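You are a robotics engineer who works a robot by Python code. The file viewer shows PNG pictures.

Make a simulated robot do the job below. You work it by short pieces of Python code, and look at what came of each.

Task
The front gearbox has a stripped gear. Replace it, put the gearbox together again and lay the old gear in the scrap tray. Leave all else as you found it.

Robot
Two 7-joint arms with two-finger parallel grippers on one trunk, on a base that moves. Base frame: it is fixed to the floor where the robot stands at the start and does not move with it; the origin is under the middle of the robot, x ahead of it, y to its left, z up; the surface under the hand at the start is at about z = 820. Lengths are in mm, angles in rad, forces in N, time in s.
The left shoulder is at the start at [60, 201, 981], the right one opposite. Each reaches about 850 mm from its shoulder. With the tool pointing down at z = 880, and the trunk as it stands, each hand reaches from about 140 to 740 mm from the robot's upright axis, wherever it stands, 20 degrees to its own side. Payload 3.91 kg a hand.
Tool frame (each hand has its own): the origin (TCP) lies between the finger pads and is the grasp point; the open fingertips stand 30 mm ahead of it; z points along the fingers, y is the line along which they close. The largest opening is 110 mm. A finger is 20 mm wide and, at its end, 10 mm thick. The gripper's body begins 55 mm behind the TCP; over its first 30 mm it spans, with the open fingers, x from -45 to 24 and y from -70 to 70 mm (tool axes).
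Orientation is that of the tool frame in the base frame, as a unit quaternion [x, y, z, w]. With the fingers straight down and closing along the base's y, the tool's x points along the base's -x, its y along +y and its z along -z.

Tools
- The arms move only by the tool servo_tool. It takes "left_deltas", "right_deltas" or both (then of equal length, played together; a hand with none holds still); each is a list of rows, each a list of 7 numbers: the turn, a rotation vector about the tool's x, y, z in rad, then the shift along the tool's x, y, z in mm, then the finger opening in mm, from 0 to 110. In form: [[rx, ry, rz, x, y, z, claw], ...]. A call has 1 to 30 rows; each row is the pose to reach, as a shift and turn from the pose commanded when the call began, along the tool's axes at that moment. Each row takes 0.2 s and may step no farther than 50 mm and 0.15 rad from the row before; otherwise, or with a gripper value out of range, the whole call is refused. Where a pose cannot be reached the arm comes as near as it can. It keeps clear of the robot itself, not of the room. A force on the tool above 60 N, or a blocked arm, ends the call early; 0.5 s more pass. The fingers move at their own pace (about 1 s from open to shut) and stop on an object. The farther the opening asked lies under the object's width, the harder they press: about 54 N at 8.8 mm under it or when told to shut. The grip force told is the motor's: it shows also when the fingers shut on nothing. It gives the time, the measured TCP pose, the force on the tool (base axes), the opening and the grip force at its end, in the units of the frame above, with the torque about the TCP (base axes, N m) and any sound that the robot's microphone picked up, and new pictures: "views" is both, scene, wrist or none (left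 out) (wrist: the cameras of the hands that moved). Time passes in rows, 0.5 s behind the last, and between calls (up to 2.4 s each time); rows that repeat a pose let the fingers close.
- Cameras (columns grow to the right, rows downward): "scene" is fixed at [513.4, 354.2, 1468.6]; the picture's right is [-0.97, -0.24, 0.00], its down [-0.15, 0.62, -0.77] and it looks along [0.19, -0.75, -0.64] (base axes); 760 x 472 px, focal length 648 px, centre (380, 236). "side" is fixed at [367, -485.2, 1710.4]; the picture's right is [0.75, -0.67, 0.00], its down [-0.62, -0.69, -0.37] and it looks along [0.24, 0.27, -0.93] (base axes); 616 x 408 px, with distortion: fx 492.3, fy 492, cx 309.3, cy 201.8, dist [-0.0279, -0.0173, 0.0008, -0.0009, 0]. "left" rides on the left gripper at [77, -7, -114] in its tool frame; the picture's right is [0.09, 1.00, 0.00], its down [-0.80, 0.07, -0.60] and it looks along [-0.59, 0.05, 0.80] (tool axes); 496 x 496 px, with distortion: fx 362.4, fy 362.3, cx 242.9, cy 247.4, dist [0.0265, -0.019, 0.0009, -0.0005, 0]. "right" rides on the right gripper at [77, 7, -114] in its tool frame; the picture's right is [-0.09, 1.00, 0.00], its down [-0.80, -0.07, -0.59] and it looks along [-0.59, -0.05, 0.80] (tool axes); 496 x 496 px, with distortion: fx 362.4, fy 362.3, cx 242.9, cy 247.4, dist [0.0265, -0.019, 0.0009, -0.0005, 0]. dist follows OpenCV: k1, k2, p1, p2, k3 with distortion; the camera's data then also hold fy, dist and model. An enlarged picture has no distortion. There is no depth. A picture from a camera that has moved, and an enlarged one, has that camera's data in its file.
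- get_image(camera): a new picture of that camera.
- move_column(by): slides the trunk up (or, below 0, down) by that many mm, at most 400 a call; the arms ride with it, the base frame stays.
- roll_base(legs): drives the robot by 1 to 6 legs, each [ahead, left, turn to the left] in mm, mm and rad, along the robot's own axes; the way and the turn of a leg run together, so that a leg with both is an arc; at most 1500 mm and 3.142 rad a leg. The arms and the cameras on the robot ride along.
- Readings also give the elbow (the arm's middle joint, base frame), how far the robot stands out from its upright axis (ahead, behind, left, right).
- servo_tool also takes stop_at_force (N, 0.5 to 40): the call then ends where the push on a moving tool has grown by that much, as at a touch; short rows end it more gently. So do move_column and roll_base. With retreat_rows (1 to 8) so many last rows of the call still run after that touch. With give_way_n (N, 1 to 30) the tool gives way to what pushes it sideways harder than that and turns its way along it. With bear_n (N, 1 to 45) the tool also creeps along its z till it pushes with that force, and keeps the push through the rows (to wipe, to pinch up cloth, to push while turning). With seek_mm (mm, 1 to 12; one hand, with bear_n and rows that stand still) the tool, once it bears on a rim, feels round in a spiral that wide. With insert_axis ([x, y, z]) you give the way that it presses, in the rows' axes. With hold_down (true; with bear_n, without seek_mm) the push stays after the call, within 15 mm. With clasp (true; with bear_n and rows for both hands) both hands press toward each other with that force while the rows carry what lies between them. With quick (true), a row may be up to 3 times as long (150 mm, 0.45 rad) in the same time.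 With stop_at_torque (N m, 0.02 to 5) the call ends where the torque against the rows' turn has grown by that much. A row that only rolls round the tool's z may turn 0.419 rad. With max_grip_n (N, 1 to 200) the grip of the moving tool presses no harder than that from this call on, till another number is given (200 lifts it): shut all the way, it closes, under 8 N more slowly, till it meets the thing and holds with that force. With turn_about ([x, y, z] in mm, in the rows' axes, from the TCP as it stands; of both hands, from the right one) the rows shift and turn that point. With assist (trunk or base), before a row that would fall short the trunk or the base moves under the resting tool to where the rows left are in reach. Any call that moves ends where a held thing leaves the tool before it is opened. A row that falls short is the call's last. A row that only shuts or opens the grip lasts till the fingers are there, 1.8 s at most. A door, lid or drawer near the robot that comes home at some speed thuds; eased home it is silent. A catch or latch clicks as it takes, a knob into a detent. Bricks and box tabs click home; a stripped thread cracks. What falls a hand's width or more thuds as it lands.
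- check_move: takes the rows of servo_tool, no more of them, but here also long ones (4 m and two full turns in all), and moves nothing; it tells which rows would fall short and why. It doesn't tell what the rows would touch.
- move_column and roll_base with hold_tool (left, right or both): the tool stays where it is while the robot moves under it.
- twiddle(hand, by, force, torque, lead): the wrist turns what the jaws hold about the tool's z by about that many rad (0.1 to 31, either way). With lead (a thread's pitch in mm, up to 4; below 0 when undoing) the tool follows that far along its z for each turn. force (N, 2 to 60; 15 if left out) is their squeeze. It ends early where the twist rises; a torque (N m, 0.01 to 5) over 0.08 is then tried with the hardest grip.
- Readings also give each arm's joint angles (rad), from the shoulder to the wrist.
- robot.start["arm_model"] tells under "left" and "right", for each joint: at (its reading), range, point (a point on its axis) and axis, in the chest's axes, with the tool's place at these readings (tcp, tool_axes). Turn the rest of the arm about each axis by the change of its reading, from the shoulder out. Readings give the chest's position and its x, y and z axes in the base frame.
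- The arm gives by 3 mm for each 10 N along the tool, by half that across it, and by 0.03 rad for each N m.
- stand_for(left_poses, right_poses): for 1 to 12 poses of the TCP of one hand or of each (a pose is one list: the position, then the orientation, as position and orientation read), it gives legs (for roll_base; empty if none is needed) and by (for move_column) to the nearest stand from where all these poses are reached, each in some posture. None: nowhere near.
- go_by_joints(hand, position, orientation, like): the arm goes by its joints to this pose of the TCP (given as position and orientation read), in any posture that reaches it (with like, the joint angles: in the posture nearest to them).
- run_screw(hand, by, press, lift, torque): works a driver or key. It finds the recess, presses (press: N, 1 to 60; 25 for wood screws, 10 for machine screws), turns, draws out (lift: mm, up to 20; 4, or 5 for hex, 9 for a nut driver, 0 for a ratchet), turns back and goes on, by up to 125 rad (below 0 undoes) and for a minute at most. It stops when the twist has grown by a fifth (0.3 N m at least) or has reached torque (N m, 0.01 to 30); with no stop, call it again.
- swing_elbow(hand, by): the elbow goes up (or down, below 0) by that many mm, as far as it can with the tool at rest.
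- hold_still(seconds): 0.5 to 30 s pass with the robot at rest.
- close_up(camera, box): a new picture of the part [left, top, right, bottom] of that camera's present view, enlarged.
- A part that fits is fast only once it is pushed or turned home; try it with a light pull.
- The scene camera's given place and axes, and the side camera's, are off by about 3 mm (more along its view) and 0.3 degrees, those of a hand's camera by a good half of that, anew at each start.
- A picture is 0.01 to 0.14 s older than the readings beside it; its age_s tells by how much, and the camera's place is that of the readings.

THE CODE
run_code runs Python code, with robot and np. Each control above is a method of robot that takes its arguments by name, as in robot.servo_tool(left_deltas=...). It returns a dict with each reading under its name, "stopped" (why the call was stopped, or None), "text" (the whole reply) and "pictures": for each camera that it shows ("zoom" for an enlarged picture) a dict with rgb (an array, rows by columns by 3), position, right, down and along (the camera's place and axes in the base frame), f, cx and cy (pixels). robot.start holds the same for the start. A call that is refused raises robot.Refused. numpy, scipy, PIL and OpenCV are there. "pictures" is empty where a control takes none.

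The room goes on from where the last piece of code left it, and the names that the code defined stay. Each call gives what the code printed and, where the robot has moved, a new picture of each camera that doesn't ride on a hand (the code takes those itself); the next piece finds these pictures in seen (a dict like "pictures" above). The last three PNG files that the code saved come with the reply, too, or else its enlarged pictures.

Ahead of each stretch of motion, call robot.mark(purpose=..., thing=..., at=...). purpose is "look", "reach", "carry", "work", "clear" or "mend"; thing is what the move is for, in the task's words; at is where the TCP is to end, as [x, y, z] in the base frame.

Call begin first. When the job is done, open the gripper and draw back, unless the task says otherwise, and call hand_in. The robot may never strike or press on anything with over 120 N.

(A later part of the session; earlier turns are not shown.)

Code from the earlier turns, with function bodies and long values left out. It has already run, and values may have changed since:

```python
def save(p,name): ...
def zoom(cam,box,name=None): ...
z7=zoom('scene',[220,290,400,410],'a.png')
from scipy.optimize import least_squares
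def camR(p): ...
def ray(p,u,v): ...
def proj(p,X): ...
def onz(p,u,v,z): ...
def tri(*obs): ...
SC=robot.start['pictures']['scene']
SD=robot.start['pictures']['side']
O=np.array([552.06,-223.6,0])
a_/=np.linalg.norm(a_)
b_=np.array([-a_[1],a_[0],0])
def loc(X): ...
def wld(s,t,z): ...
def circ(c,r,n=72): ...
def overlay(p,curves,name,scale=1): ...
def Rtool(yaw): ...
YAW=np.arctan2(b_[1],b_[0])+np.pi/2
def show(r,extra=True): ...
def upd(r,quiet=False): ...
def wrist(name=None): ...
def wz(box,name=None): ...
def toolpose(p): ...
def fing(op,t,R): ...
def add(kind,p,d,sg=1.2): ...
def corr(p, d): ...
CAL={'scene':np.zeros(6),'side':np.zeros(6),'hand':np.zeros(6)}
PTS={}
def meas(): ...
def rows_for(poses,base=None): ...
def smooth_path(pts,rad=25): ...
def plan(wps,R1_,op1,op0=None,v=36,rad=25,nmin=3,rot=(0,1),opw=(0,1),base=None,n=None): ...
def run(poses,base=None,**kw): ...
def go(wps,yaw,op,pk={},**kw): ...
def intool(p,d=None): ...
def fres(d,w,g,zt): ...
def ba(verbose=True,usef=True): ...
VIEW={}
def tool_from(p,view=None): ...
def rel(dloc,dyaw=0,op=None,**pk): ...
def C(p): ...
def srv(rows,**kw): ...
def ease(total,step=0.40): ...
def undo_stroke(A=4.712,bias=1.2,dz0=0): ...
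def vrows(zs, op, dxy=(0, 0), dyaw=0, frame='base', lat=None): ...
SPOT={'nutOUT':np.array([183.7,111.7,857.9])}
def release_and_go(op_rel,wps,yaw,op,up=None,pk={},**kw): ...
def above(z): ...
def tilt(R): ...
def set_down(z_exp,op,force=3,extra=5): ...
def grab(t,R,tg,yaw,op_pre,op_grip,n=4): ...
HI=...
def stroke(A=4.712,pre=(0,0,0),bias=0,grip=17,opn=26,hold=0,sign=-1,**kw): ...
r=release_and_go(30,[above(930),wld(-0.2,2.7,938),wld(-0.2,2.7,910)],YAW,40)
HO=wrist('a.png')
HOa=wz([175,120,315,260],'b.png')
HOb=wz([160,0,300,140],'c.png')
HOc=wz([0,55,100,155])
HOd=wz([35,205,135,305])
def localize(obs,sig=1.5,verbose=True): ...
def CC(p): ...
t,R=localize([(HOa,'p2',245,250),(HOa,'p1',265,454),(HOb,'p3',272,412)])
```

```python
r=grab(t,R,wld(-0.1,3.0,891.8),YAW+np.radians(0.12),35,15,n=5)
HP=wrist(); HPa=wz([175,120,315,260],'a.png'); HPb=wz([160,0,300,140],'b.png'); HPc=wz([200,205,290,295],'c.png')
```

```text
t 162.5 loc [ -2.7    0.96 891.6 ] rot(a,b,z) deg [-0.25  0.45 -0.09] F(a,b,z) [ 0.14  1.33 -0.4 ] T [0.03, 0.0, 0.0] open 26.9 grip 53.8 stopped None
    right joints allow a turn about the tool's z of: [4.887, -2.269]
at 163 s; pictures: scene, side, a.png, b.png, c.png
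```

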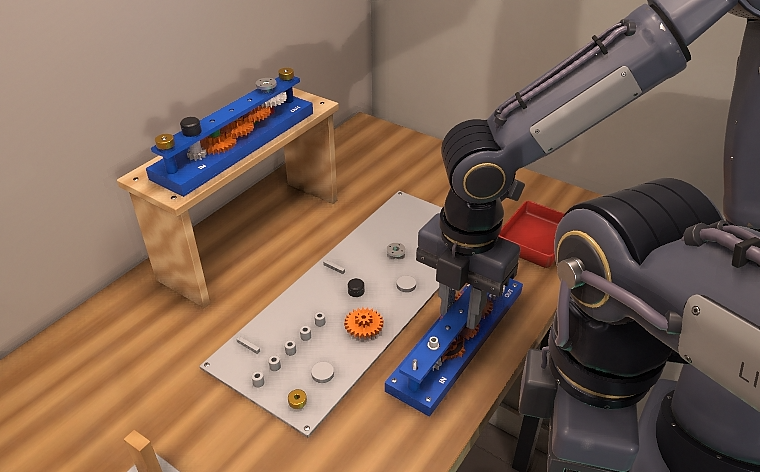

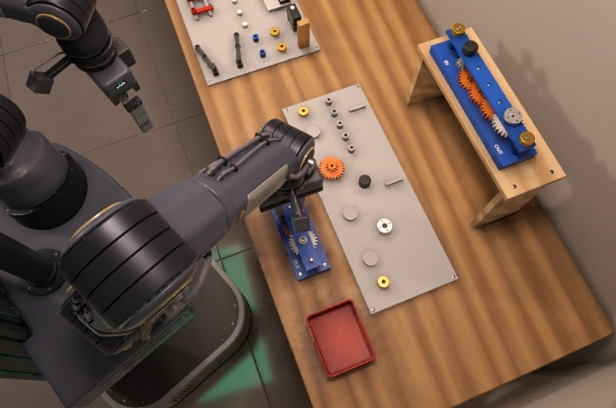

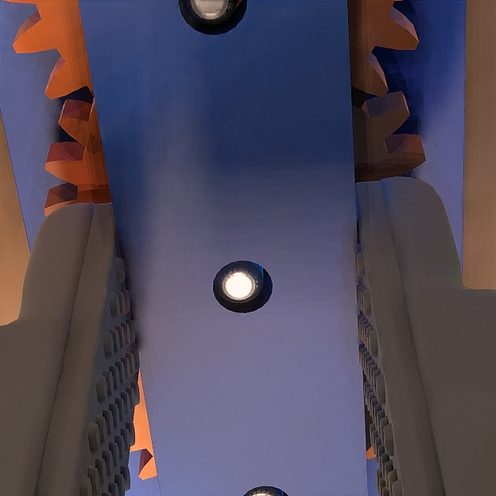

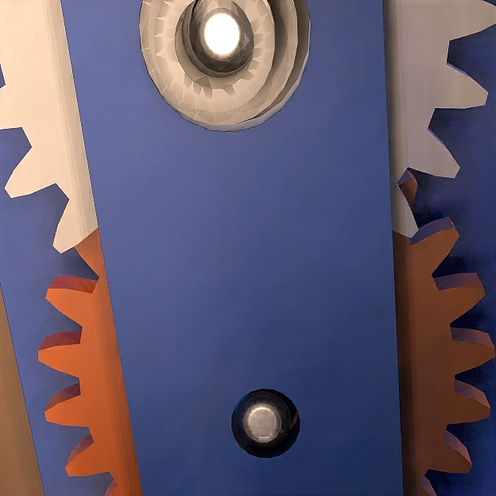

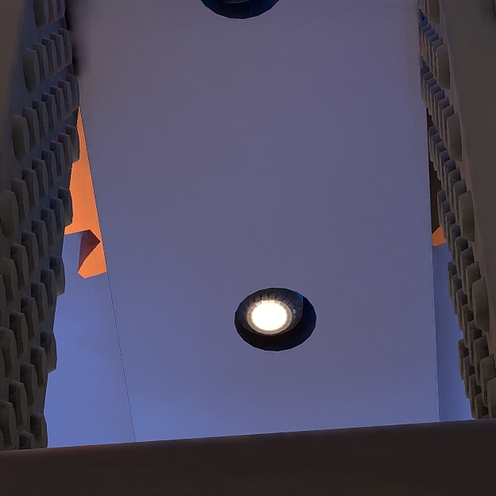

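```python
PTS['p4']=wld(68.56,2.72,870.8)
t,R=localize([(HPa,'p2',239,285),(HPc,'p1',266,316),(HPb,'p3',262,423),(HPb,'p4',222,34)])
for nm,p,uv in [('h1',HPc,(275,319)),('h2',HPa,(243,286)),('h3',HPb,(265,423))]: X=onz(CC(p),*uv,871.6); print(nm,loc(X),R.T@(X-t))
robot.mark(purpose='carry',thing='gearbox top plate',at=list(wld(-78,215,856)))
d=b_*0.7
r=srv(vrows([0.5,2,4,7,11,15,19,23,27],15,(d[0],d[1])),stop_at_force=6)
HQ=wrist('a.png'); SQ=zoom('scene',[380,240,540,400],'b.png')
```

```text
TCP [ -1.71   2.19 892.23] tilt [-0.24  0.26  0.07] res [-1.3 -0.3  0.6  0.9 -0.1 -0.2  0.4 -0.1] d [-0.12  0.73 -0.33]
h1 [-34.47   1.99 871.6 ] [-32.67   0.07  20.78]
h2 [ -0.01   2.07 871.6 ] [ 1.79  0.04 20.62]
h3 [ 34.33   2.36 871.6 ] [36.13 -0.2  20.46]
t 164.8 loc [ -1.95   2.94 919.8 ] rot(a,b,z) deg [-0.25  0.45 -0.09] F(a,b,z) [-0.88 -1.07 -1.1 ] T [0.02, -0.01, -0.02] open 26.9 grip 53.6 stopped None
    right joints allow a turn about the tool's z of: [4.887, -2.094]
at 165 s; pictures: scene, side, a.png, b.png
```

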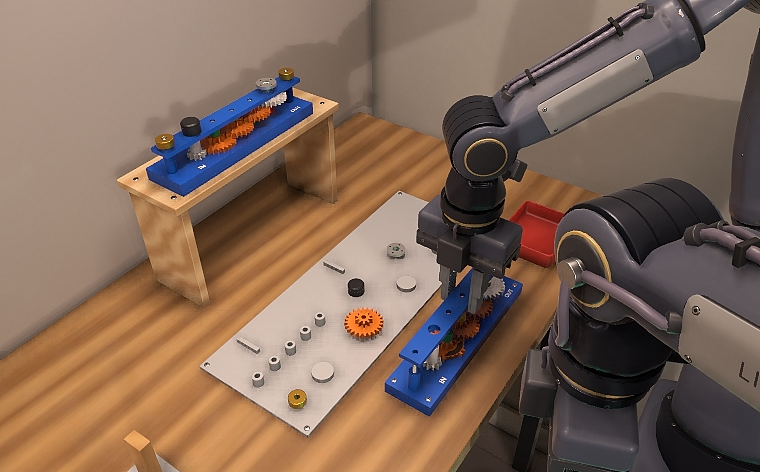

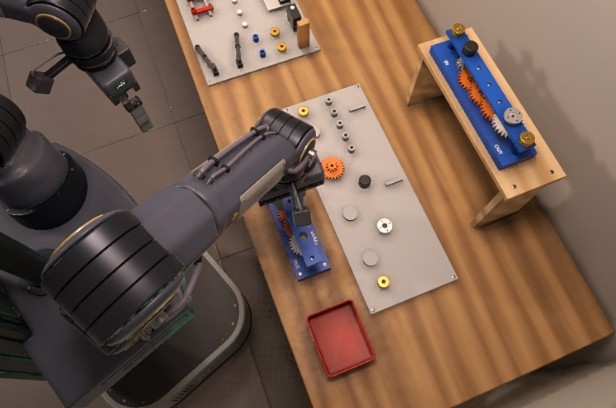

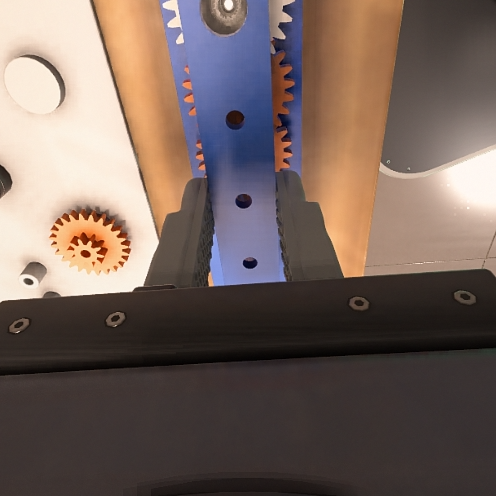

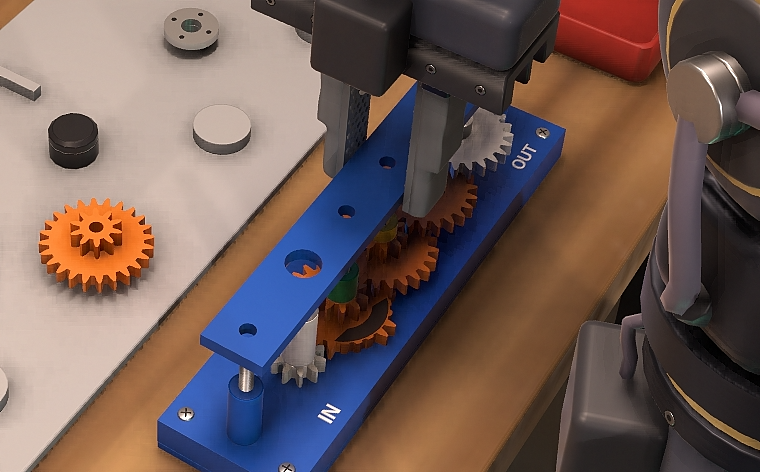

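```python
for nm,a,b in [('bar1',(248,344),(357,108)),('bar2',(334,265),(394,182)),('stand corner',(175,215),(418,45)),('stand corner2',(339,103),(506,206))]:
    X,e=tri((C(SC),*a),(C(SD),*b)); print(nm,loc(X),e)
for uv in [(70,165),(152,158),(157,169),(73,177)]: print(loc(onz(C(HI),*uv,831)))
for uv in [(90,194),(102,181),(184,229),(172,242)]: print(loc(onz(C(z7),*uv,831)))
HQa=wz([175,120,315,260],'a.png'); HQb=wz([160,0,300,140],'b.png')
```

```text
bar1 [-170.06  215.73  829.71] [0.53, 0.53]
bar2 [ 11.12 215.86 830.99] [0.88, 0.88]
stand corner [-162.41  315.44  991.66] [1.1, 1.1]
stand corner2 [166.28 312.41 993.8 ] [4.98, 4.98]
[ 12.29 234.52 831.  ]
[ 12.48 198.83 831.  ]
[  7.37 197.88 831.  ]
[  6.73 235.32 831.  ]
[-173.59  233.4   831.  ]
[-167.25  234.13  831.  ]
[-167.16  197.76  831.  ]
[-173.39  197.23  831.  ]
at 165 s; pictures: a.png, b.png
```

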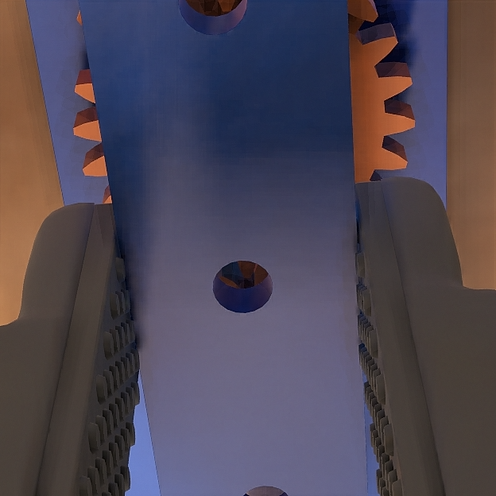

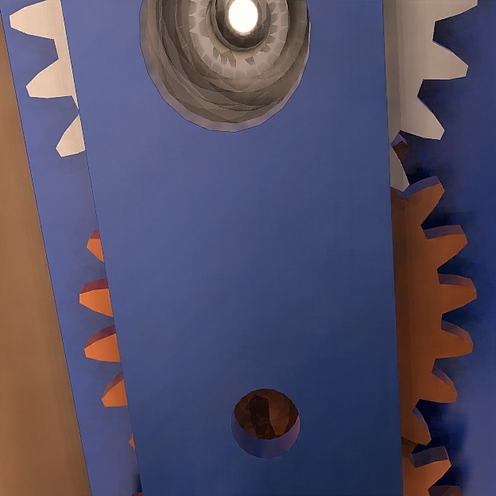

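```python
r=go([above(932),wld(-81.5,214,925),wld(-81.5,215,866)],YAW,15,pk=dict(rad=[10,45]))
r=set_down(857.5,15)
HR=wrist('a.png'); HRa=wz([175,120,315,260])
t,R=tool_from(HR); print(loc(t),tilt(R)); SPOT['bridge']=(loc(t)+loc(meas()[0]))/2
SR=zoom('scene',[385,245,535,405],'b.png'); zoom('scene',[210,230,370,380],'c.png');
```

```text
t 167.7 loc [-81.89 214.12 866.1 ] rot(a,b,z) deg [ 0.38 -0.26 -0.09] F(a,b,z) [ 0.42 -0.27 -0.4 ] T [0.02, 0.0, -0.01] open 26.9 grip 54.1 stopped None
    right joints allow a turn about the tool's z of: [4.712, -2.094]
t 169.4 loc [-80.93 214.7  859.1 ] rot(a,b,z) deg [ 0.13  0.19 -0.03] F(a,b,z) [-1.67 -0.09  0.6 ] T [0.03, 0.01, 0.0] open 26.9 grip 54.5 stopped stopped in row 6 (right hand): the force on the tool changed by as much as was asked; the commanded pose now lies on the row's line, as far along as the tool got
    right joints allow a turn about the tool's z of: [4.538, -2.094] | stopped in row 6 (right hand): the force on the tool changed by as much as was asked; the commanded pose now lies on the row's line, as far along as the tool got
[-80.65 216.46 859.19] [0.22 0.12 0.02]
at 169 s; pictures: scene, side, a.png, b.png, c.png
```

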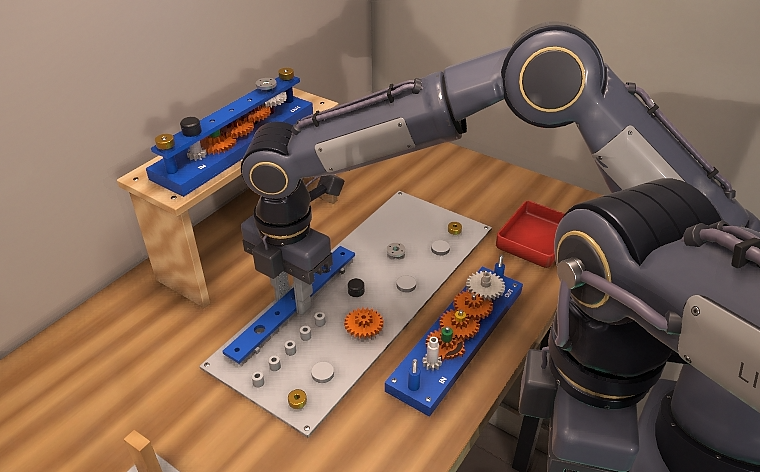

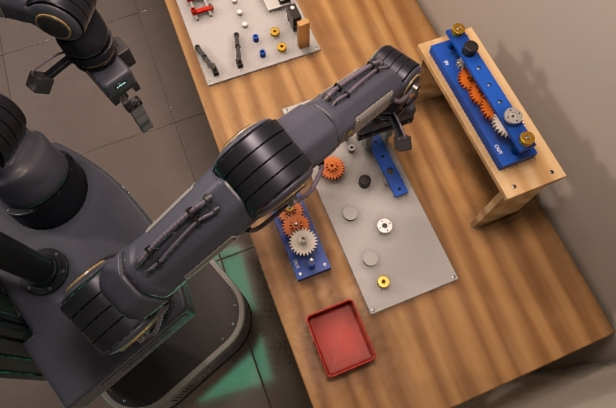

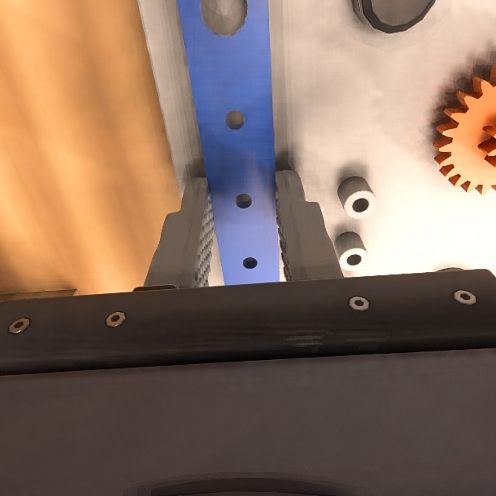

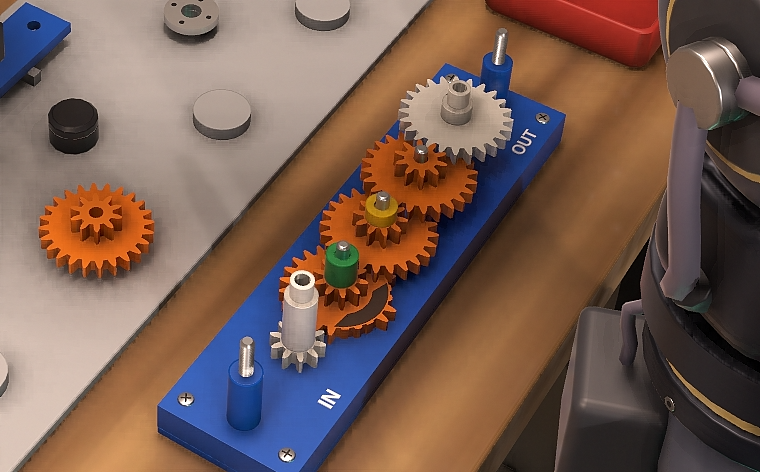

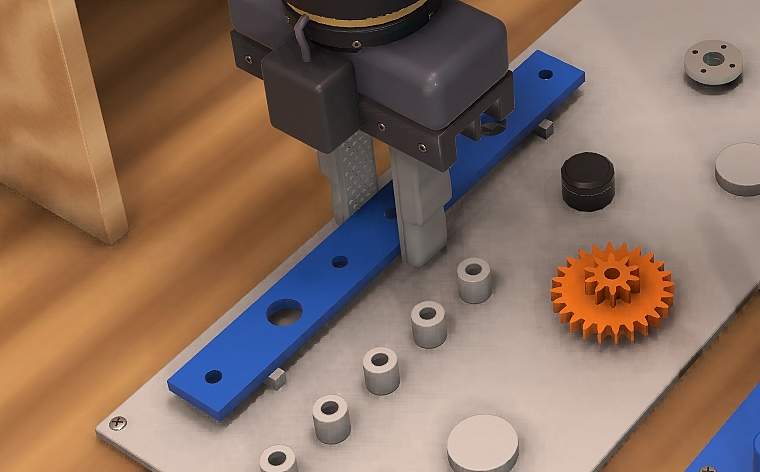

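```python
G1=zoom('scene',[415,305,495,375],'a.png'); G2=zoom('scene',[445,260,525,330],'b.png')
for nm,p,s_,uvs in []: pass
```

```text
at 169 s; pictures: a.png, b.png
```

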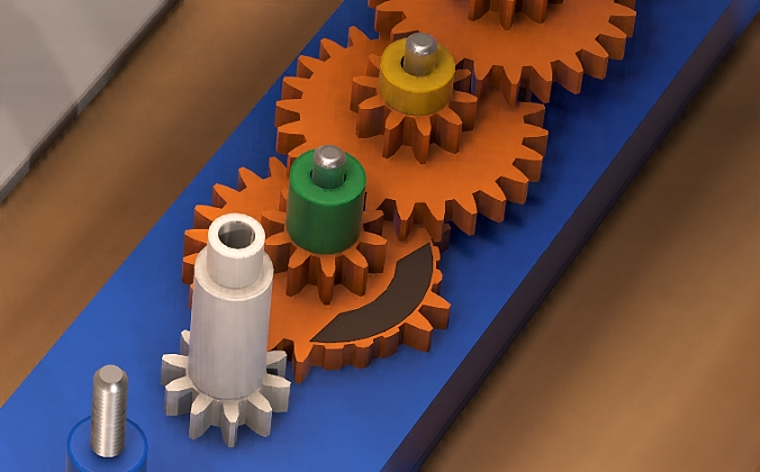

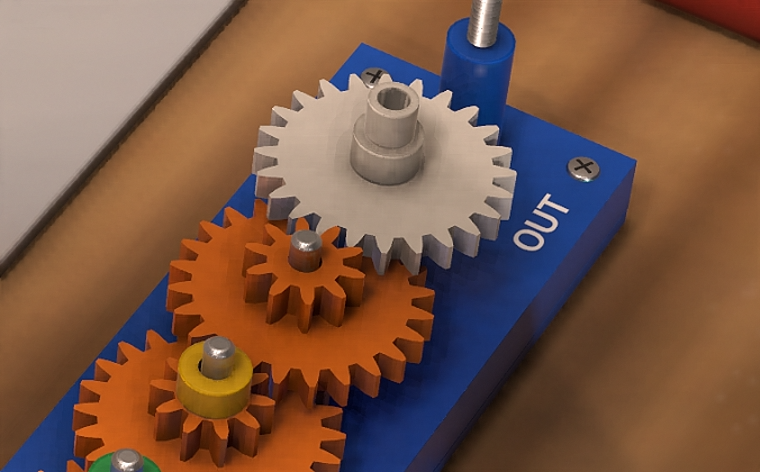

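```python
robot.mark(purpose='reach',thing='white output gear',at=list(wld(68.6,2.7,886)))
r=release_and_go(36,[above(915),wld(68.6,2.7,945),wld(68.6,2.7,912)],YAW,62,pk=dict(opw=(0.3,0.7)))
HS=wrist('a.png'); HSa=wz([170,100,310,240],'b.png'); HSb=wz([165,15,305,155],'c.png'); HSc=wz([190,180,305,295])
t,R=tool_from(HS); print(loc(t),tilt(R))
```

```text
t 173.3 loc [ 68.17   2.92 911.  ] rot(a,b,z) deg [ 0.11 -0.64  0.07] F(a,b,z) [-0.55  0.33 -0.1 ] T [0.0, 0.0, 0.01] open 62.2 grip 0.0 stopped None
    right joints allow a turn about the tool's z of: [4.189, -1.92]
[ 67.95   2.81 911.74] [ 0.07 -0.73  0.03]
at 173 s; pictures: scene, side, a.png, b.png, c.png
```

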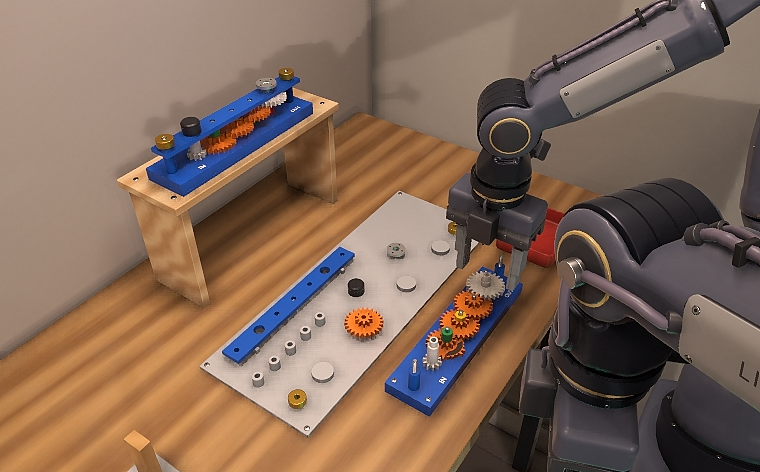

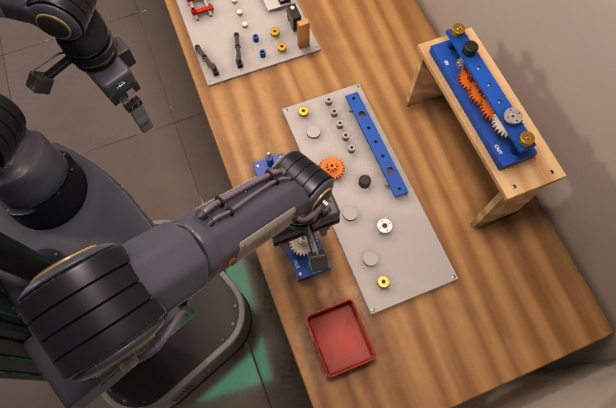

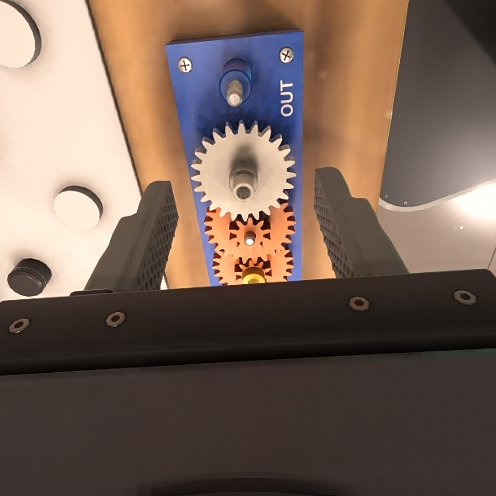

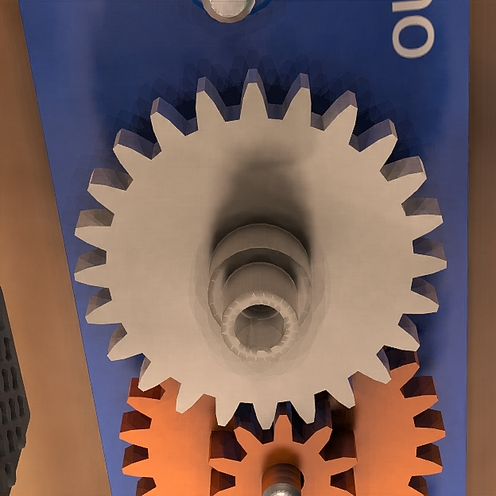

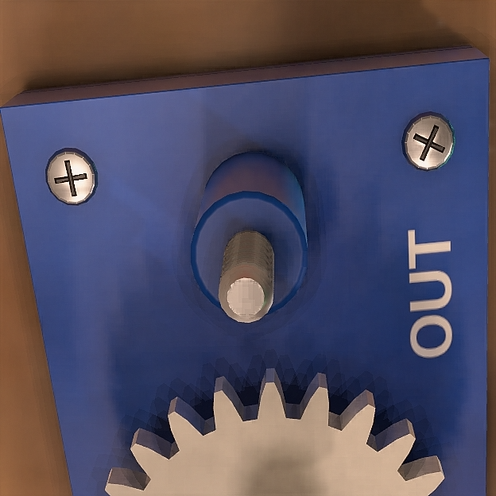

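```python
from scipy.ndimage import map_coordinates, gaussian_filter
from scipy.optimize import minimize
SH={24:np.array([21.5,2.0,24.0,1.35,26.0,0.5]),10:np.array([7.5,1.6,10.0,1.3,11.9,0.45])}
def teeth(N,sh=None):
    r0,w0,r1,w1,r2,w2=SH[N] if sh is None else sh
    poly=np.array([(r0,-w0),(r1,-w1),(r2,-w2),(r2,w2),(r1,w1),(r0,w0)]); P=[];Nn=[]
    for i,m in zip(range(5),(4,4,3,4,4)):
        A,B=poly[i],poly[i+1]; d=(B-A)/np.linalg.norm(B-A)
        for u in (np.arange(m)+0.5)/m: P.append(A+(B-A)*u); Nn.append((d[1],-d[0]))
    P=np.array(P);Nn=np.array(Nn); oP=[];oN=[];ol=[]
    for k in range(N):
        c,s=np.cos(2*np.pi*k/N),np.sin(2*np.pi*k/N); M=np.array([[c,s],[-s,c]]); oP.append(P@M); oN.append(Nn@M); ol.append(poly@M)
    ol=np.vstack(ol); return np.vstack(oP),np.vstack(oN),np.vstack([ol,ol[:1]])
def place2(P,x,fr):
    # x: cx,cy,z,phase(deg)[,tilt x,tilt y] in frame fr=(origin,axes as columns)
    ph=np.radians(x[3]); c,s=np.cos(ph),np.sin(ph); Q=P@np.array([[c,s],[-s,c]])
    zz=x[2]+(Q[:,0]*x[4]+Q[:,1]*x[5] if len(x)>4 else 0*Q[:,0])
    return fr[0]+np.c_[Q[:,0]+x[0],Q[:,1]+x[1],zz]@fr[1].T
LOCF=(O,np.stack([a_,b_,[0,0,1.]],1))
TOOLF=(np.zeros(3),np.diag([1.,-1,-1]))   # x as tool x, y = -tool y, z = up
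def edge_score(im,cam,P,Nn,x,fr,dl,cap=60):
    uv=proj(cam,np.vstack([place2(P-Nn*dl,x,fr),place2(P+Nn*dl,x,fr)])); n=len(P)
    v=np.stack([map_coordinates(im[...,k],[uv[:,1],uv[:,0]],order=1,mode='nearest') for k in range(3)],1)
    d=v[:n]-v[n:]; e=np.abs(d).sum(1)*np.where(d[:,0]>0,1,0.2)
    return np.mean(cap*np.tanh(e/cap/2))
def fit_gear(p,cam,N,x0,fr=LOCF,free=(0,1,2,3),search=2.0,shape=False,verbose=True):
    rgb=np.asarray(p['rgb']).astype(float); x=np.array(x0,float); P,Nn,_=teeth(N); free=list(free)
    im=gaussian_filter(rgb,(2,2,0)); best=(-1,None)
    for dx in np.arange(-search,search+.01,0.75) if search else [0]:
        for dy in np.arange(-search,search+.01,0.75) if search else [0]:
            for ph in np.arange(-.5,.5,1/12)*360/N:
                y=x.copy(); y[0]+=dx;y[1]+=dy;y[3]=ph; sc=edge_score(im,cam,P[::2],Nn[::2],y,fr,0.6)
                if sc>best[0]: best=(sc,y)
    x=best[1]; stp=np.array([.3,.3,.8,18/N,.01,.01])
    for sg,dl in ((1.5,0.4),(0.8,0.2)):
        im=gaussian_filter(rgb,(sg,sg,0))
        def f(v): y=x.copy(); y[free]=v; return -edge_score(im,cam,P,Nn,y,fr,dl)
        v0=x[free]; s=minimize(f,v0,method='Nelder-Mead',options=dict(initial_simplex=np.vstack([v0,v0+np.diag(stp[free])]),xatol=.005,fatol=1e-3)); x[free]=s.x
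    if shape:
        def g(v):
            y=x.copy(); y[free]=v[4:]; sh=SH[N].copy(); sh[[1,3,4,5]]=v[:4]; P,Nn,_=teeth(N,sh); return -edge_score(im,cam,P,Nn,y,fr,0.15)
        v0=np.r_[SH[N][[1,3,4,5]],x[free]]; s=minimize(g,v0,method='Nelder-Mead',options=dict(initial_simplex=np.vstack([v0,v0+np.diag(np.r_[[.15]*4,stp[free]])]),xatol=.005,fatol=1e-3,maxfev=3000))
        x[free]=s.x[4:]; SH[N][[1,3,4,5]]=s.x[:4]; print('shape',SH[N])
    x[3]=(x[3]+180/N)%(360/N)-180/N
    if verbose: print('gear',N,x,'score',round(-s.fun,1))
    return x
def gear_curve(N,x,fr=LOCF): return place2(teeth(N)[2],x,fr)
def ov(p,cam,curves,name,scale=1.5):
    q=dict(cam); q['rgb']=p['rgb']; overlay(q,curves,name,scale)
t,R=localize([(HSb,'scrD',71,179),(HSb,'scrC',429,143),(HSb,'sOUT',245,298)])
xo=fit_gear(HSa,CC(HSa),24,[68.6,2.7,863.3,0]); xo=fit_gear(HSa,CC(HSa),24,xo,search=0,shape=True,free=(0,1,3))
xp3=fit_gear(HSc,CC(HSc),10,[34.2,2.7,864.3,0],search=1); xp3=fit_gear(HSc,CC(HSc),10,xp3,search=0,shape=True,free=(0,1,3))
xw3=fit_gear(HSc,CC(HSc),24,[34.2,2.7,856,0],search=1)
ov(HSa,CC(HSa),[gear_curve(24,xo)],'a.png'); ov(HSc,CC(HSc),[gear_curve(10,xp3),gear_curve(24,xw3)],'b.png')
```

```text
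TCP [ 68.39   2.61 911.84] tilt [ 0.05 -0.77  0.01] res [-0.5 -1.   0.7  0.3 -0.1  0.4] d [ 0.15 -0.22 -0.34]
gear 24 [ 68.36   2.98 862.35  -2.93] score 56.8
shape [21.5   1.83 24.    1.33 26.04  0.53]
gear 24 [ 68.35   2.98 862.35  -2.93] score 56.2
gear 10 [ 32.7    2.51 862.28  -4.61] score 38.5
shape [ 7.5   1.41 10.    1.31 11.93  0.53]
gear 10 [ 32.7    2.51 862.28  -4.61] score 38.2
gear 24 [ 33.31   2.48 855.14   2.94] score 38.3
at 173 s; pictures: a.png, b.png
```

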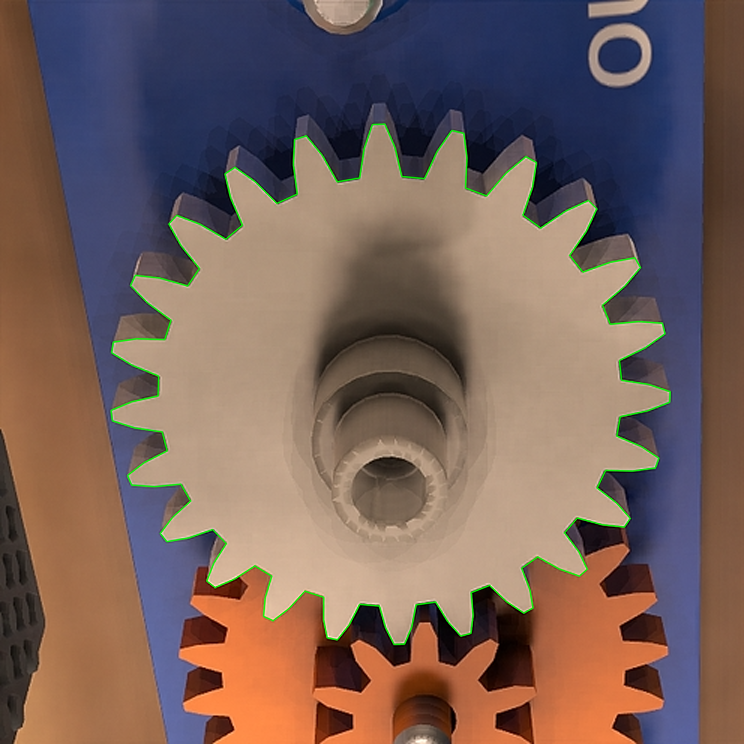

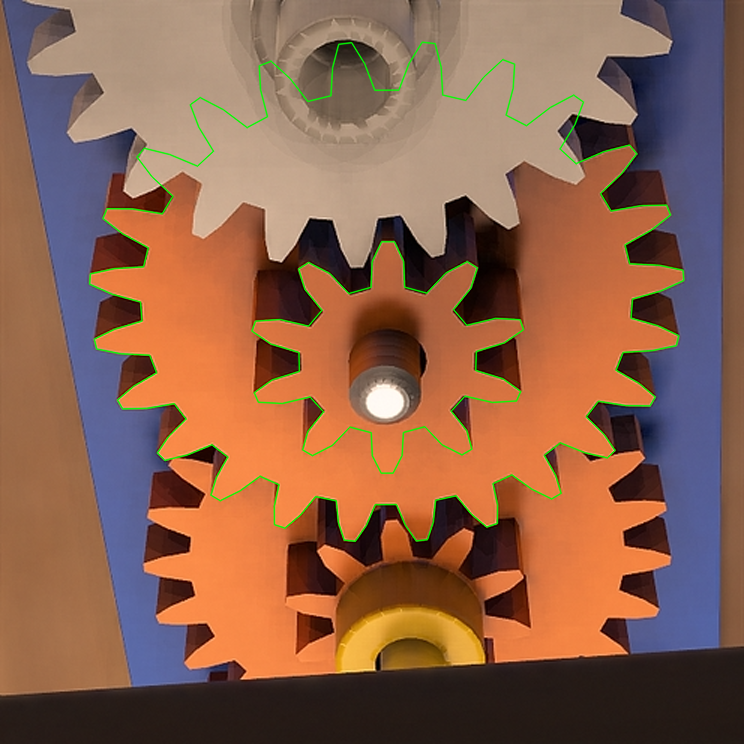

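```python
r=grab(t,R,wld(xo[0],xo[1],884.5),YAW+np.radians(xo[3]+7.5),59,46.5,n=6)
HT=wrist(); HTa=wz([170,120,320,270]); HTb=wz([165,0,305,140],'b.png')
xg=fit_gear(HTa,intool(HTa),24,[0,0,-22,0],fr=TOOLF); ov(HTa,intool(HTa),[gear_curve(24,xg,TOOLF)],'a.png')
```

```text
t 175.3 loc [ 69.63   2.71 883.8 ] rot(a,b,z) deg [0.22 0.12 4.9 ] F(a,b,z) [ 0.2 -1.1 -0.2] T [-0.02, 0.0, 0.03] open 50.2 grip 22.8 stopped None
    right joints allow a turn about the tool's z of: [5.236, -1.92]
gear 24 [ -1.19   0.13 -21.78   7.41] score 48.5
at 175 s; pictures: scene, side, b.png, a.png
```

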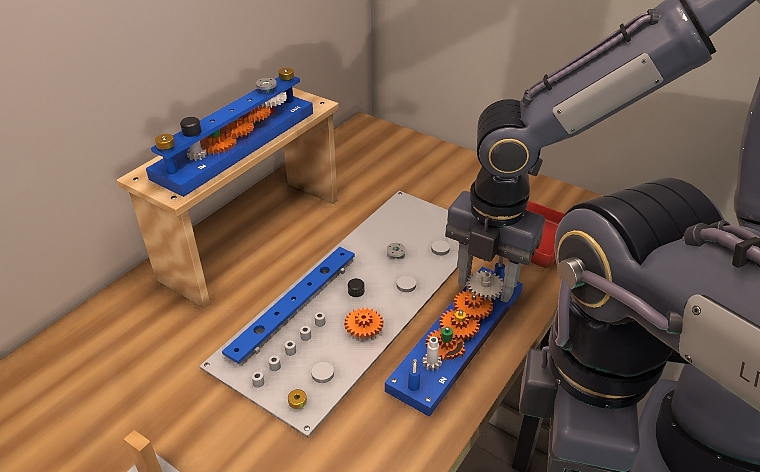

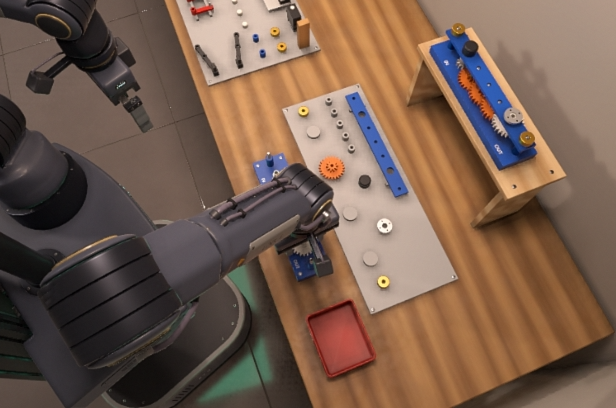

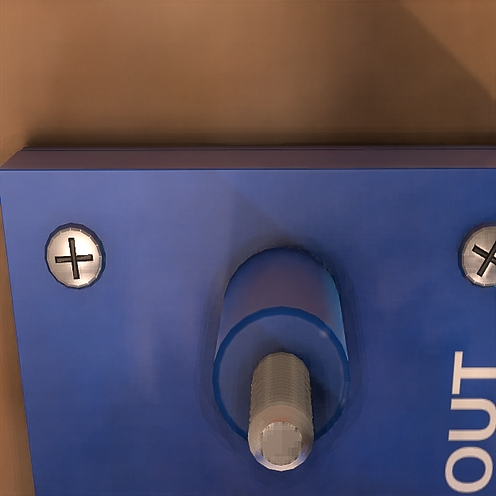

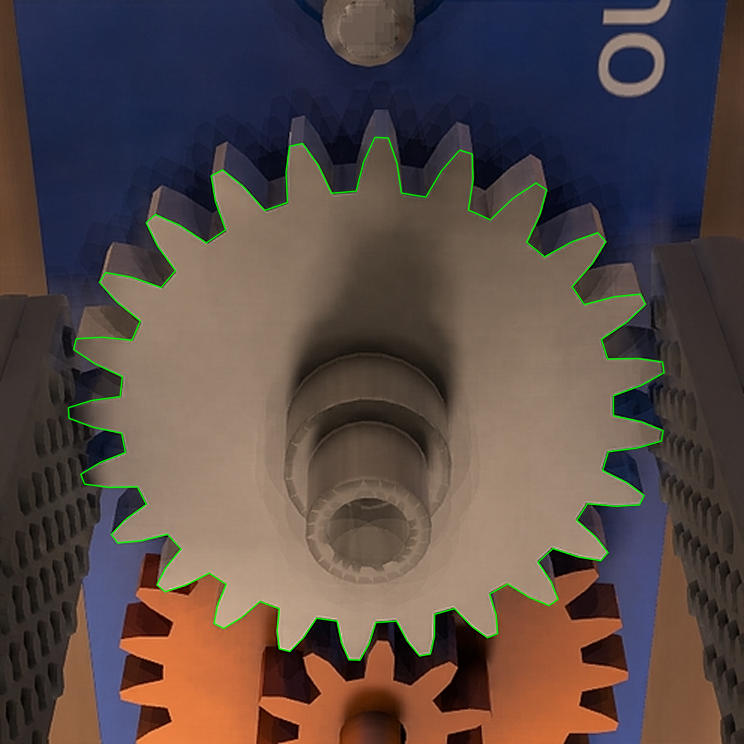

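```python
robot.mark(purpose='carry',thing='white output gear',at=list(wld(136,109.7,859)))
r=srv(vrows([1,3,6,10,14,18,22,26],46.5),stop_at_force=6)
HU=wrist('a.png'); zoom('scene',[445,250,535,330],'b.png');
```

```text
t 177.3 loc [ 69.79   4.59 911.2 ] rot(a,b,z) deg [0.13 0.19 4.9 ] F(a,b,z) [ 0.03 -0.09  0.  ] T [0.0, 0.0, 0.0] open 50.2 grip 21.9 stopped None
    right joints allow a turn about the tool's z of: [4.189, -1.745]
at 177 s; pictures: scene, side, a.png, b.png
```

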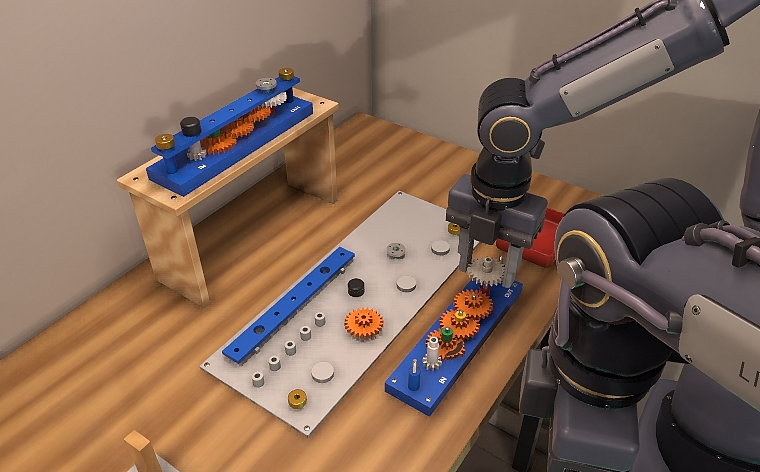

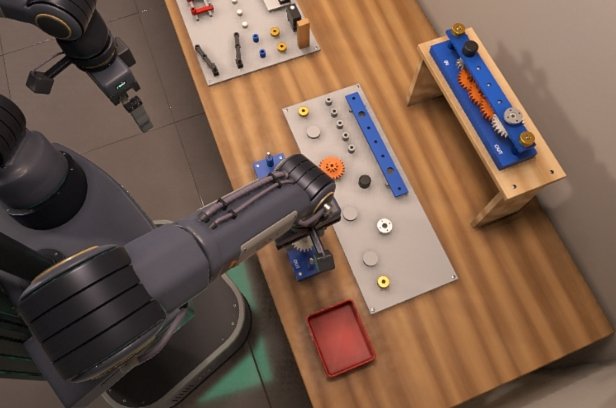

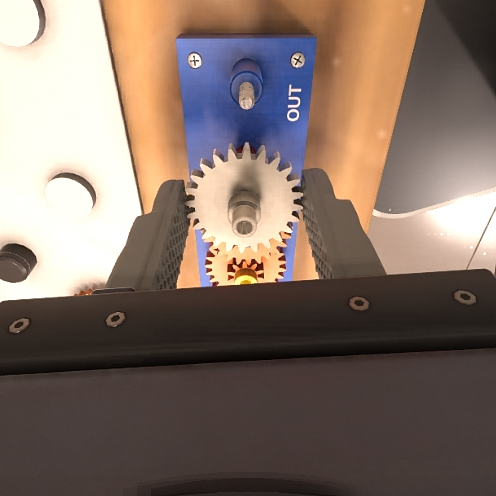

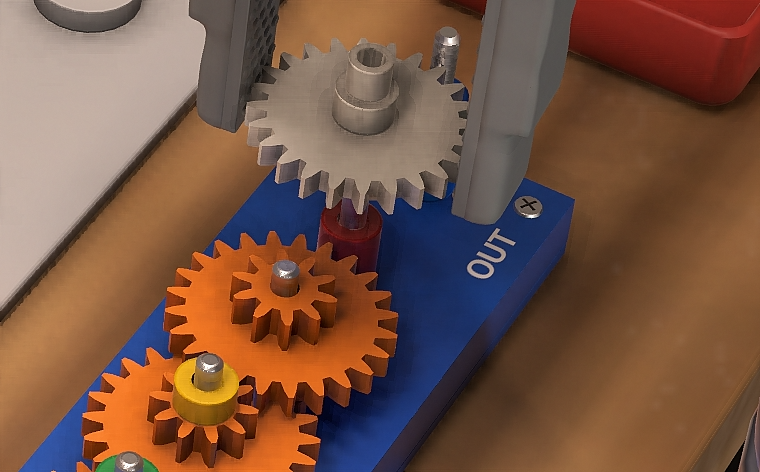

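```python
r=srv(vrows([4,12,18],46.5))
zoom('scene',[445,245,535,325],'b.png');
```

```text
t 178.3 loc [ 68.98   3.32 928.2 ] rot(a,b,z) deg [0.13 0.19 4.9 ] F(a,b,z) [0.35 0.77 0.4 ] T [-0.04, -0.02, 0.06] open 50.2 grip 22.0 stopped None
    right joints allow a turn about the tool's z of: [4.189, -1.745]
at 178 s; pictures: scene, side, b.png
```

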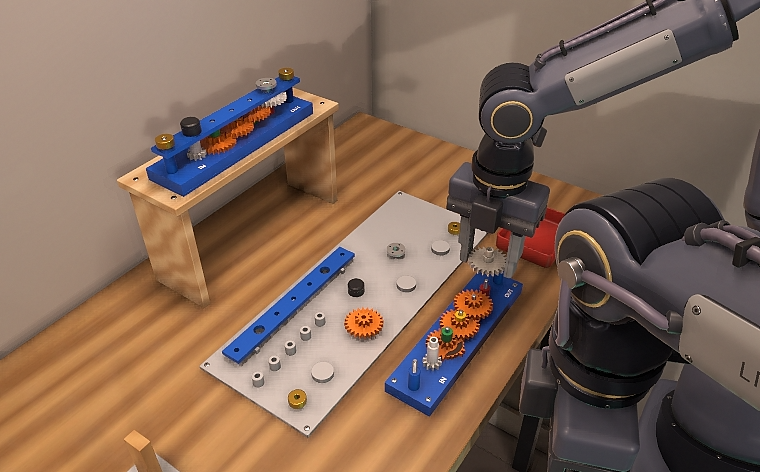

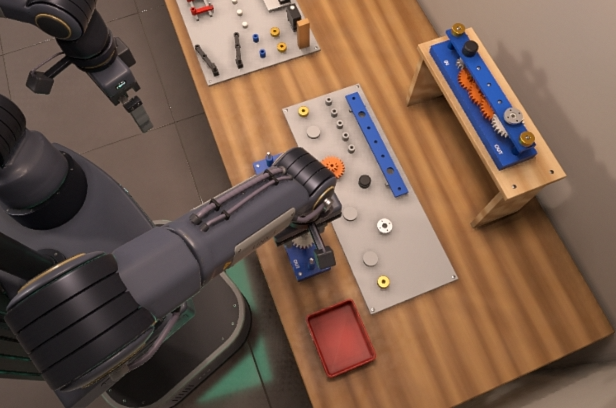

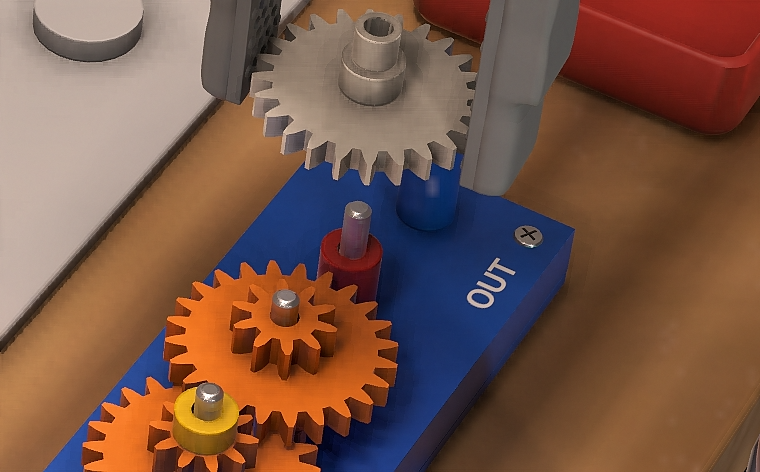

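```python
YO=YAW+np.radians(4.7)
r=go([wld(136.2,109.7,922),wld(136.2,109.7,867)],YO,46.5,pk=dict(rad=45))
r=set_down(859,46.5)
HV=wrist('a.png'); HVa=wz([170,120,320,270])
t,R=tool_from(HV); print(loc(t),tilt(R)); SPOT['out']=(loc(t)+loc(meas()[0]))/2
G3=zoom('scene',[435,265,515,335],'b.png'); zoom('scene',[400,200,480,270],'c.png');
```

```text
t 180.1 loc [137.53 110.07 864.2 ] rot(a,b,z) deg [0.16 0.03 4.42] F(a,b,z) [ 0.47 -0.68  0.6 ] T [-0.03, -0.02, 0.0] open 50.2 grip 21.9 stopped None
    right joints allow a turn about the tool's z of: [5.585, -1.745]
t 181.8 loc [134.1  109.54 858.2 ] rot(a,b,z) deg [0.07 0.09 4.42] F(a,b,z) [-0.88  0.63 -0.4 ] T [-0.03, 0.02, 0.02] open 50.2 grip 22.8 stopped stopped in row 6 (right hand): the force on the tool changed by as much as was asked; the commanded pose now lies on the row's line, as far along as the tool got
    right joints allow a turn about the tool's z of: [5.585, -1.745] | stopped in row 6 (right hand): the force on the tool changed by as much as was asked; the commanded pose now lies on the row's line, as far along as the tool got
[135.35 107.93 859.38] [0.1  0.06 4.49]
at 182 s; pictures: scene, side, a.png, b.png, c.png
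```

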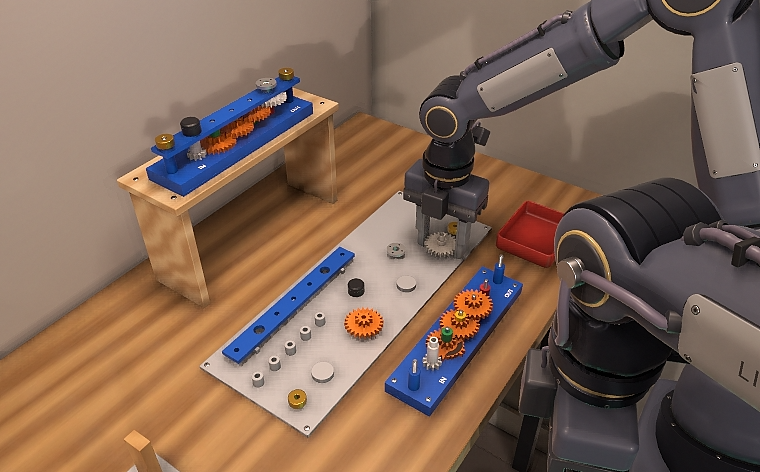

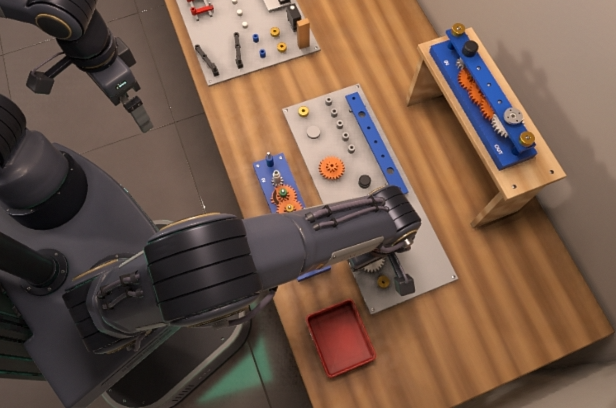

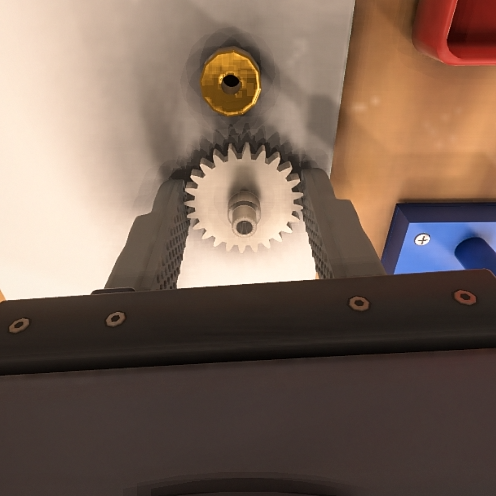

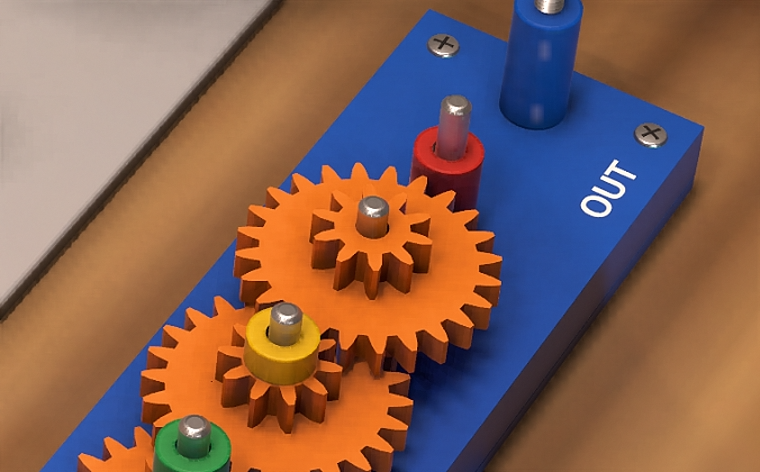

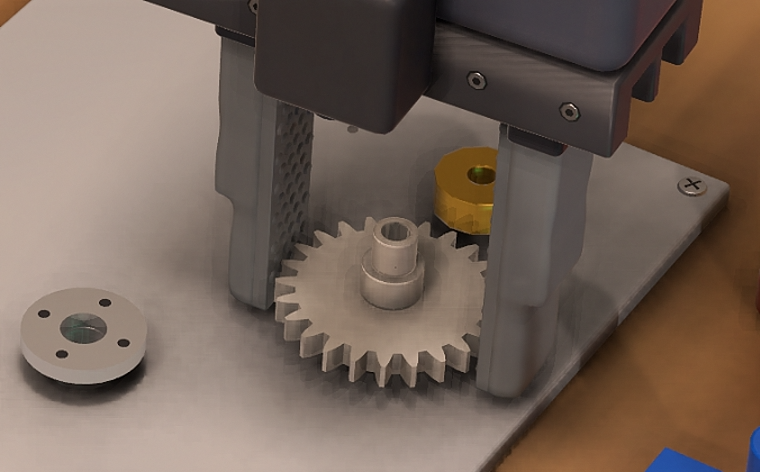

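```python
robot.mark(purpose='reach',thing='upper orange gear',at=list(wld(33.6,2.5,886.5)))
Y3=YAW+np.radians(-4.6)
r=release_and_go(60,[above(925),wld(33.8,2.6,935),wld(33.8,2.6,906)],Y3,33,pk=dict(opw=(0.35,0.75)))
HW=wrist('a.png'); HWa=wz([175,110,315,250],'b.png'); HWb=wz([155,0,315,160],'c.png'); HWc=wz([195,185,305,295])
t,R=tool_from(HW); print(loc(t),tilt(R))
```

```text
t 184.9 loc [ 37.09   4.14 906.9 ] rot(a,b,z) deg [ 0.07  0.09 -4.64] F(a,b,z) [ 0.15  0.16 -0.4 ] T [-0.01, 0.0, -0.03] open 33.0 grip 0.0 stopped None
    right joints allow a turn about the tool's z of: [4.014, -2.094]
[ 38.05   4.43 907.83] [-0.08 -0.12 -4.45]
at 185 s; pictures: scene, side, a.png, b.png, c.png
```

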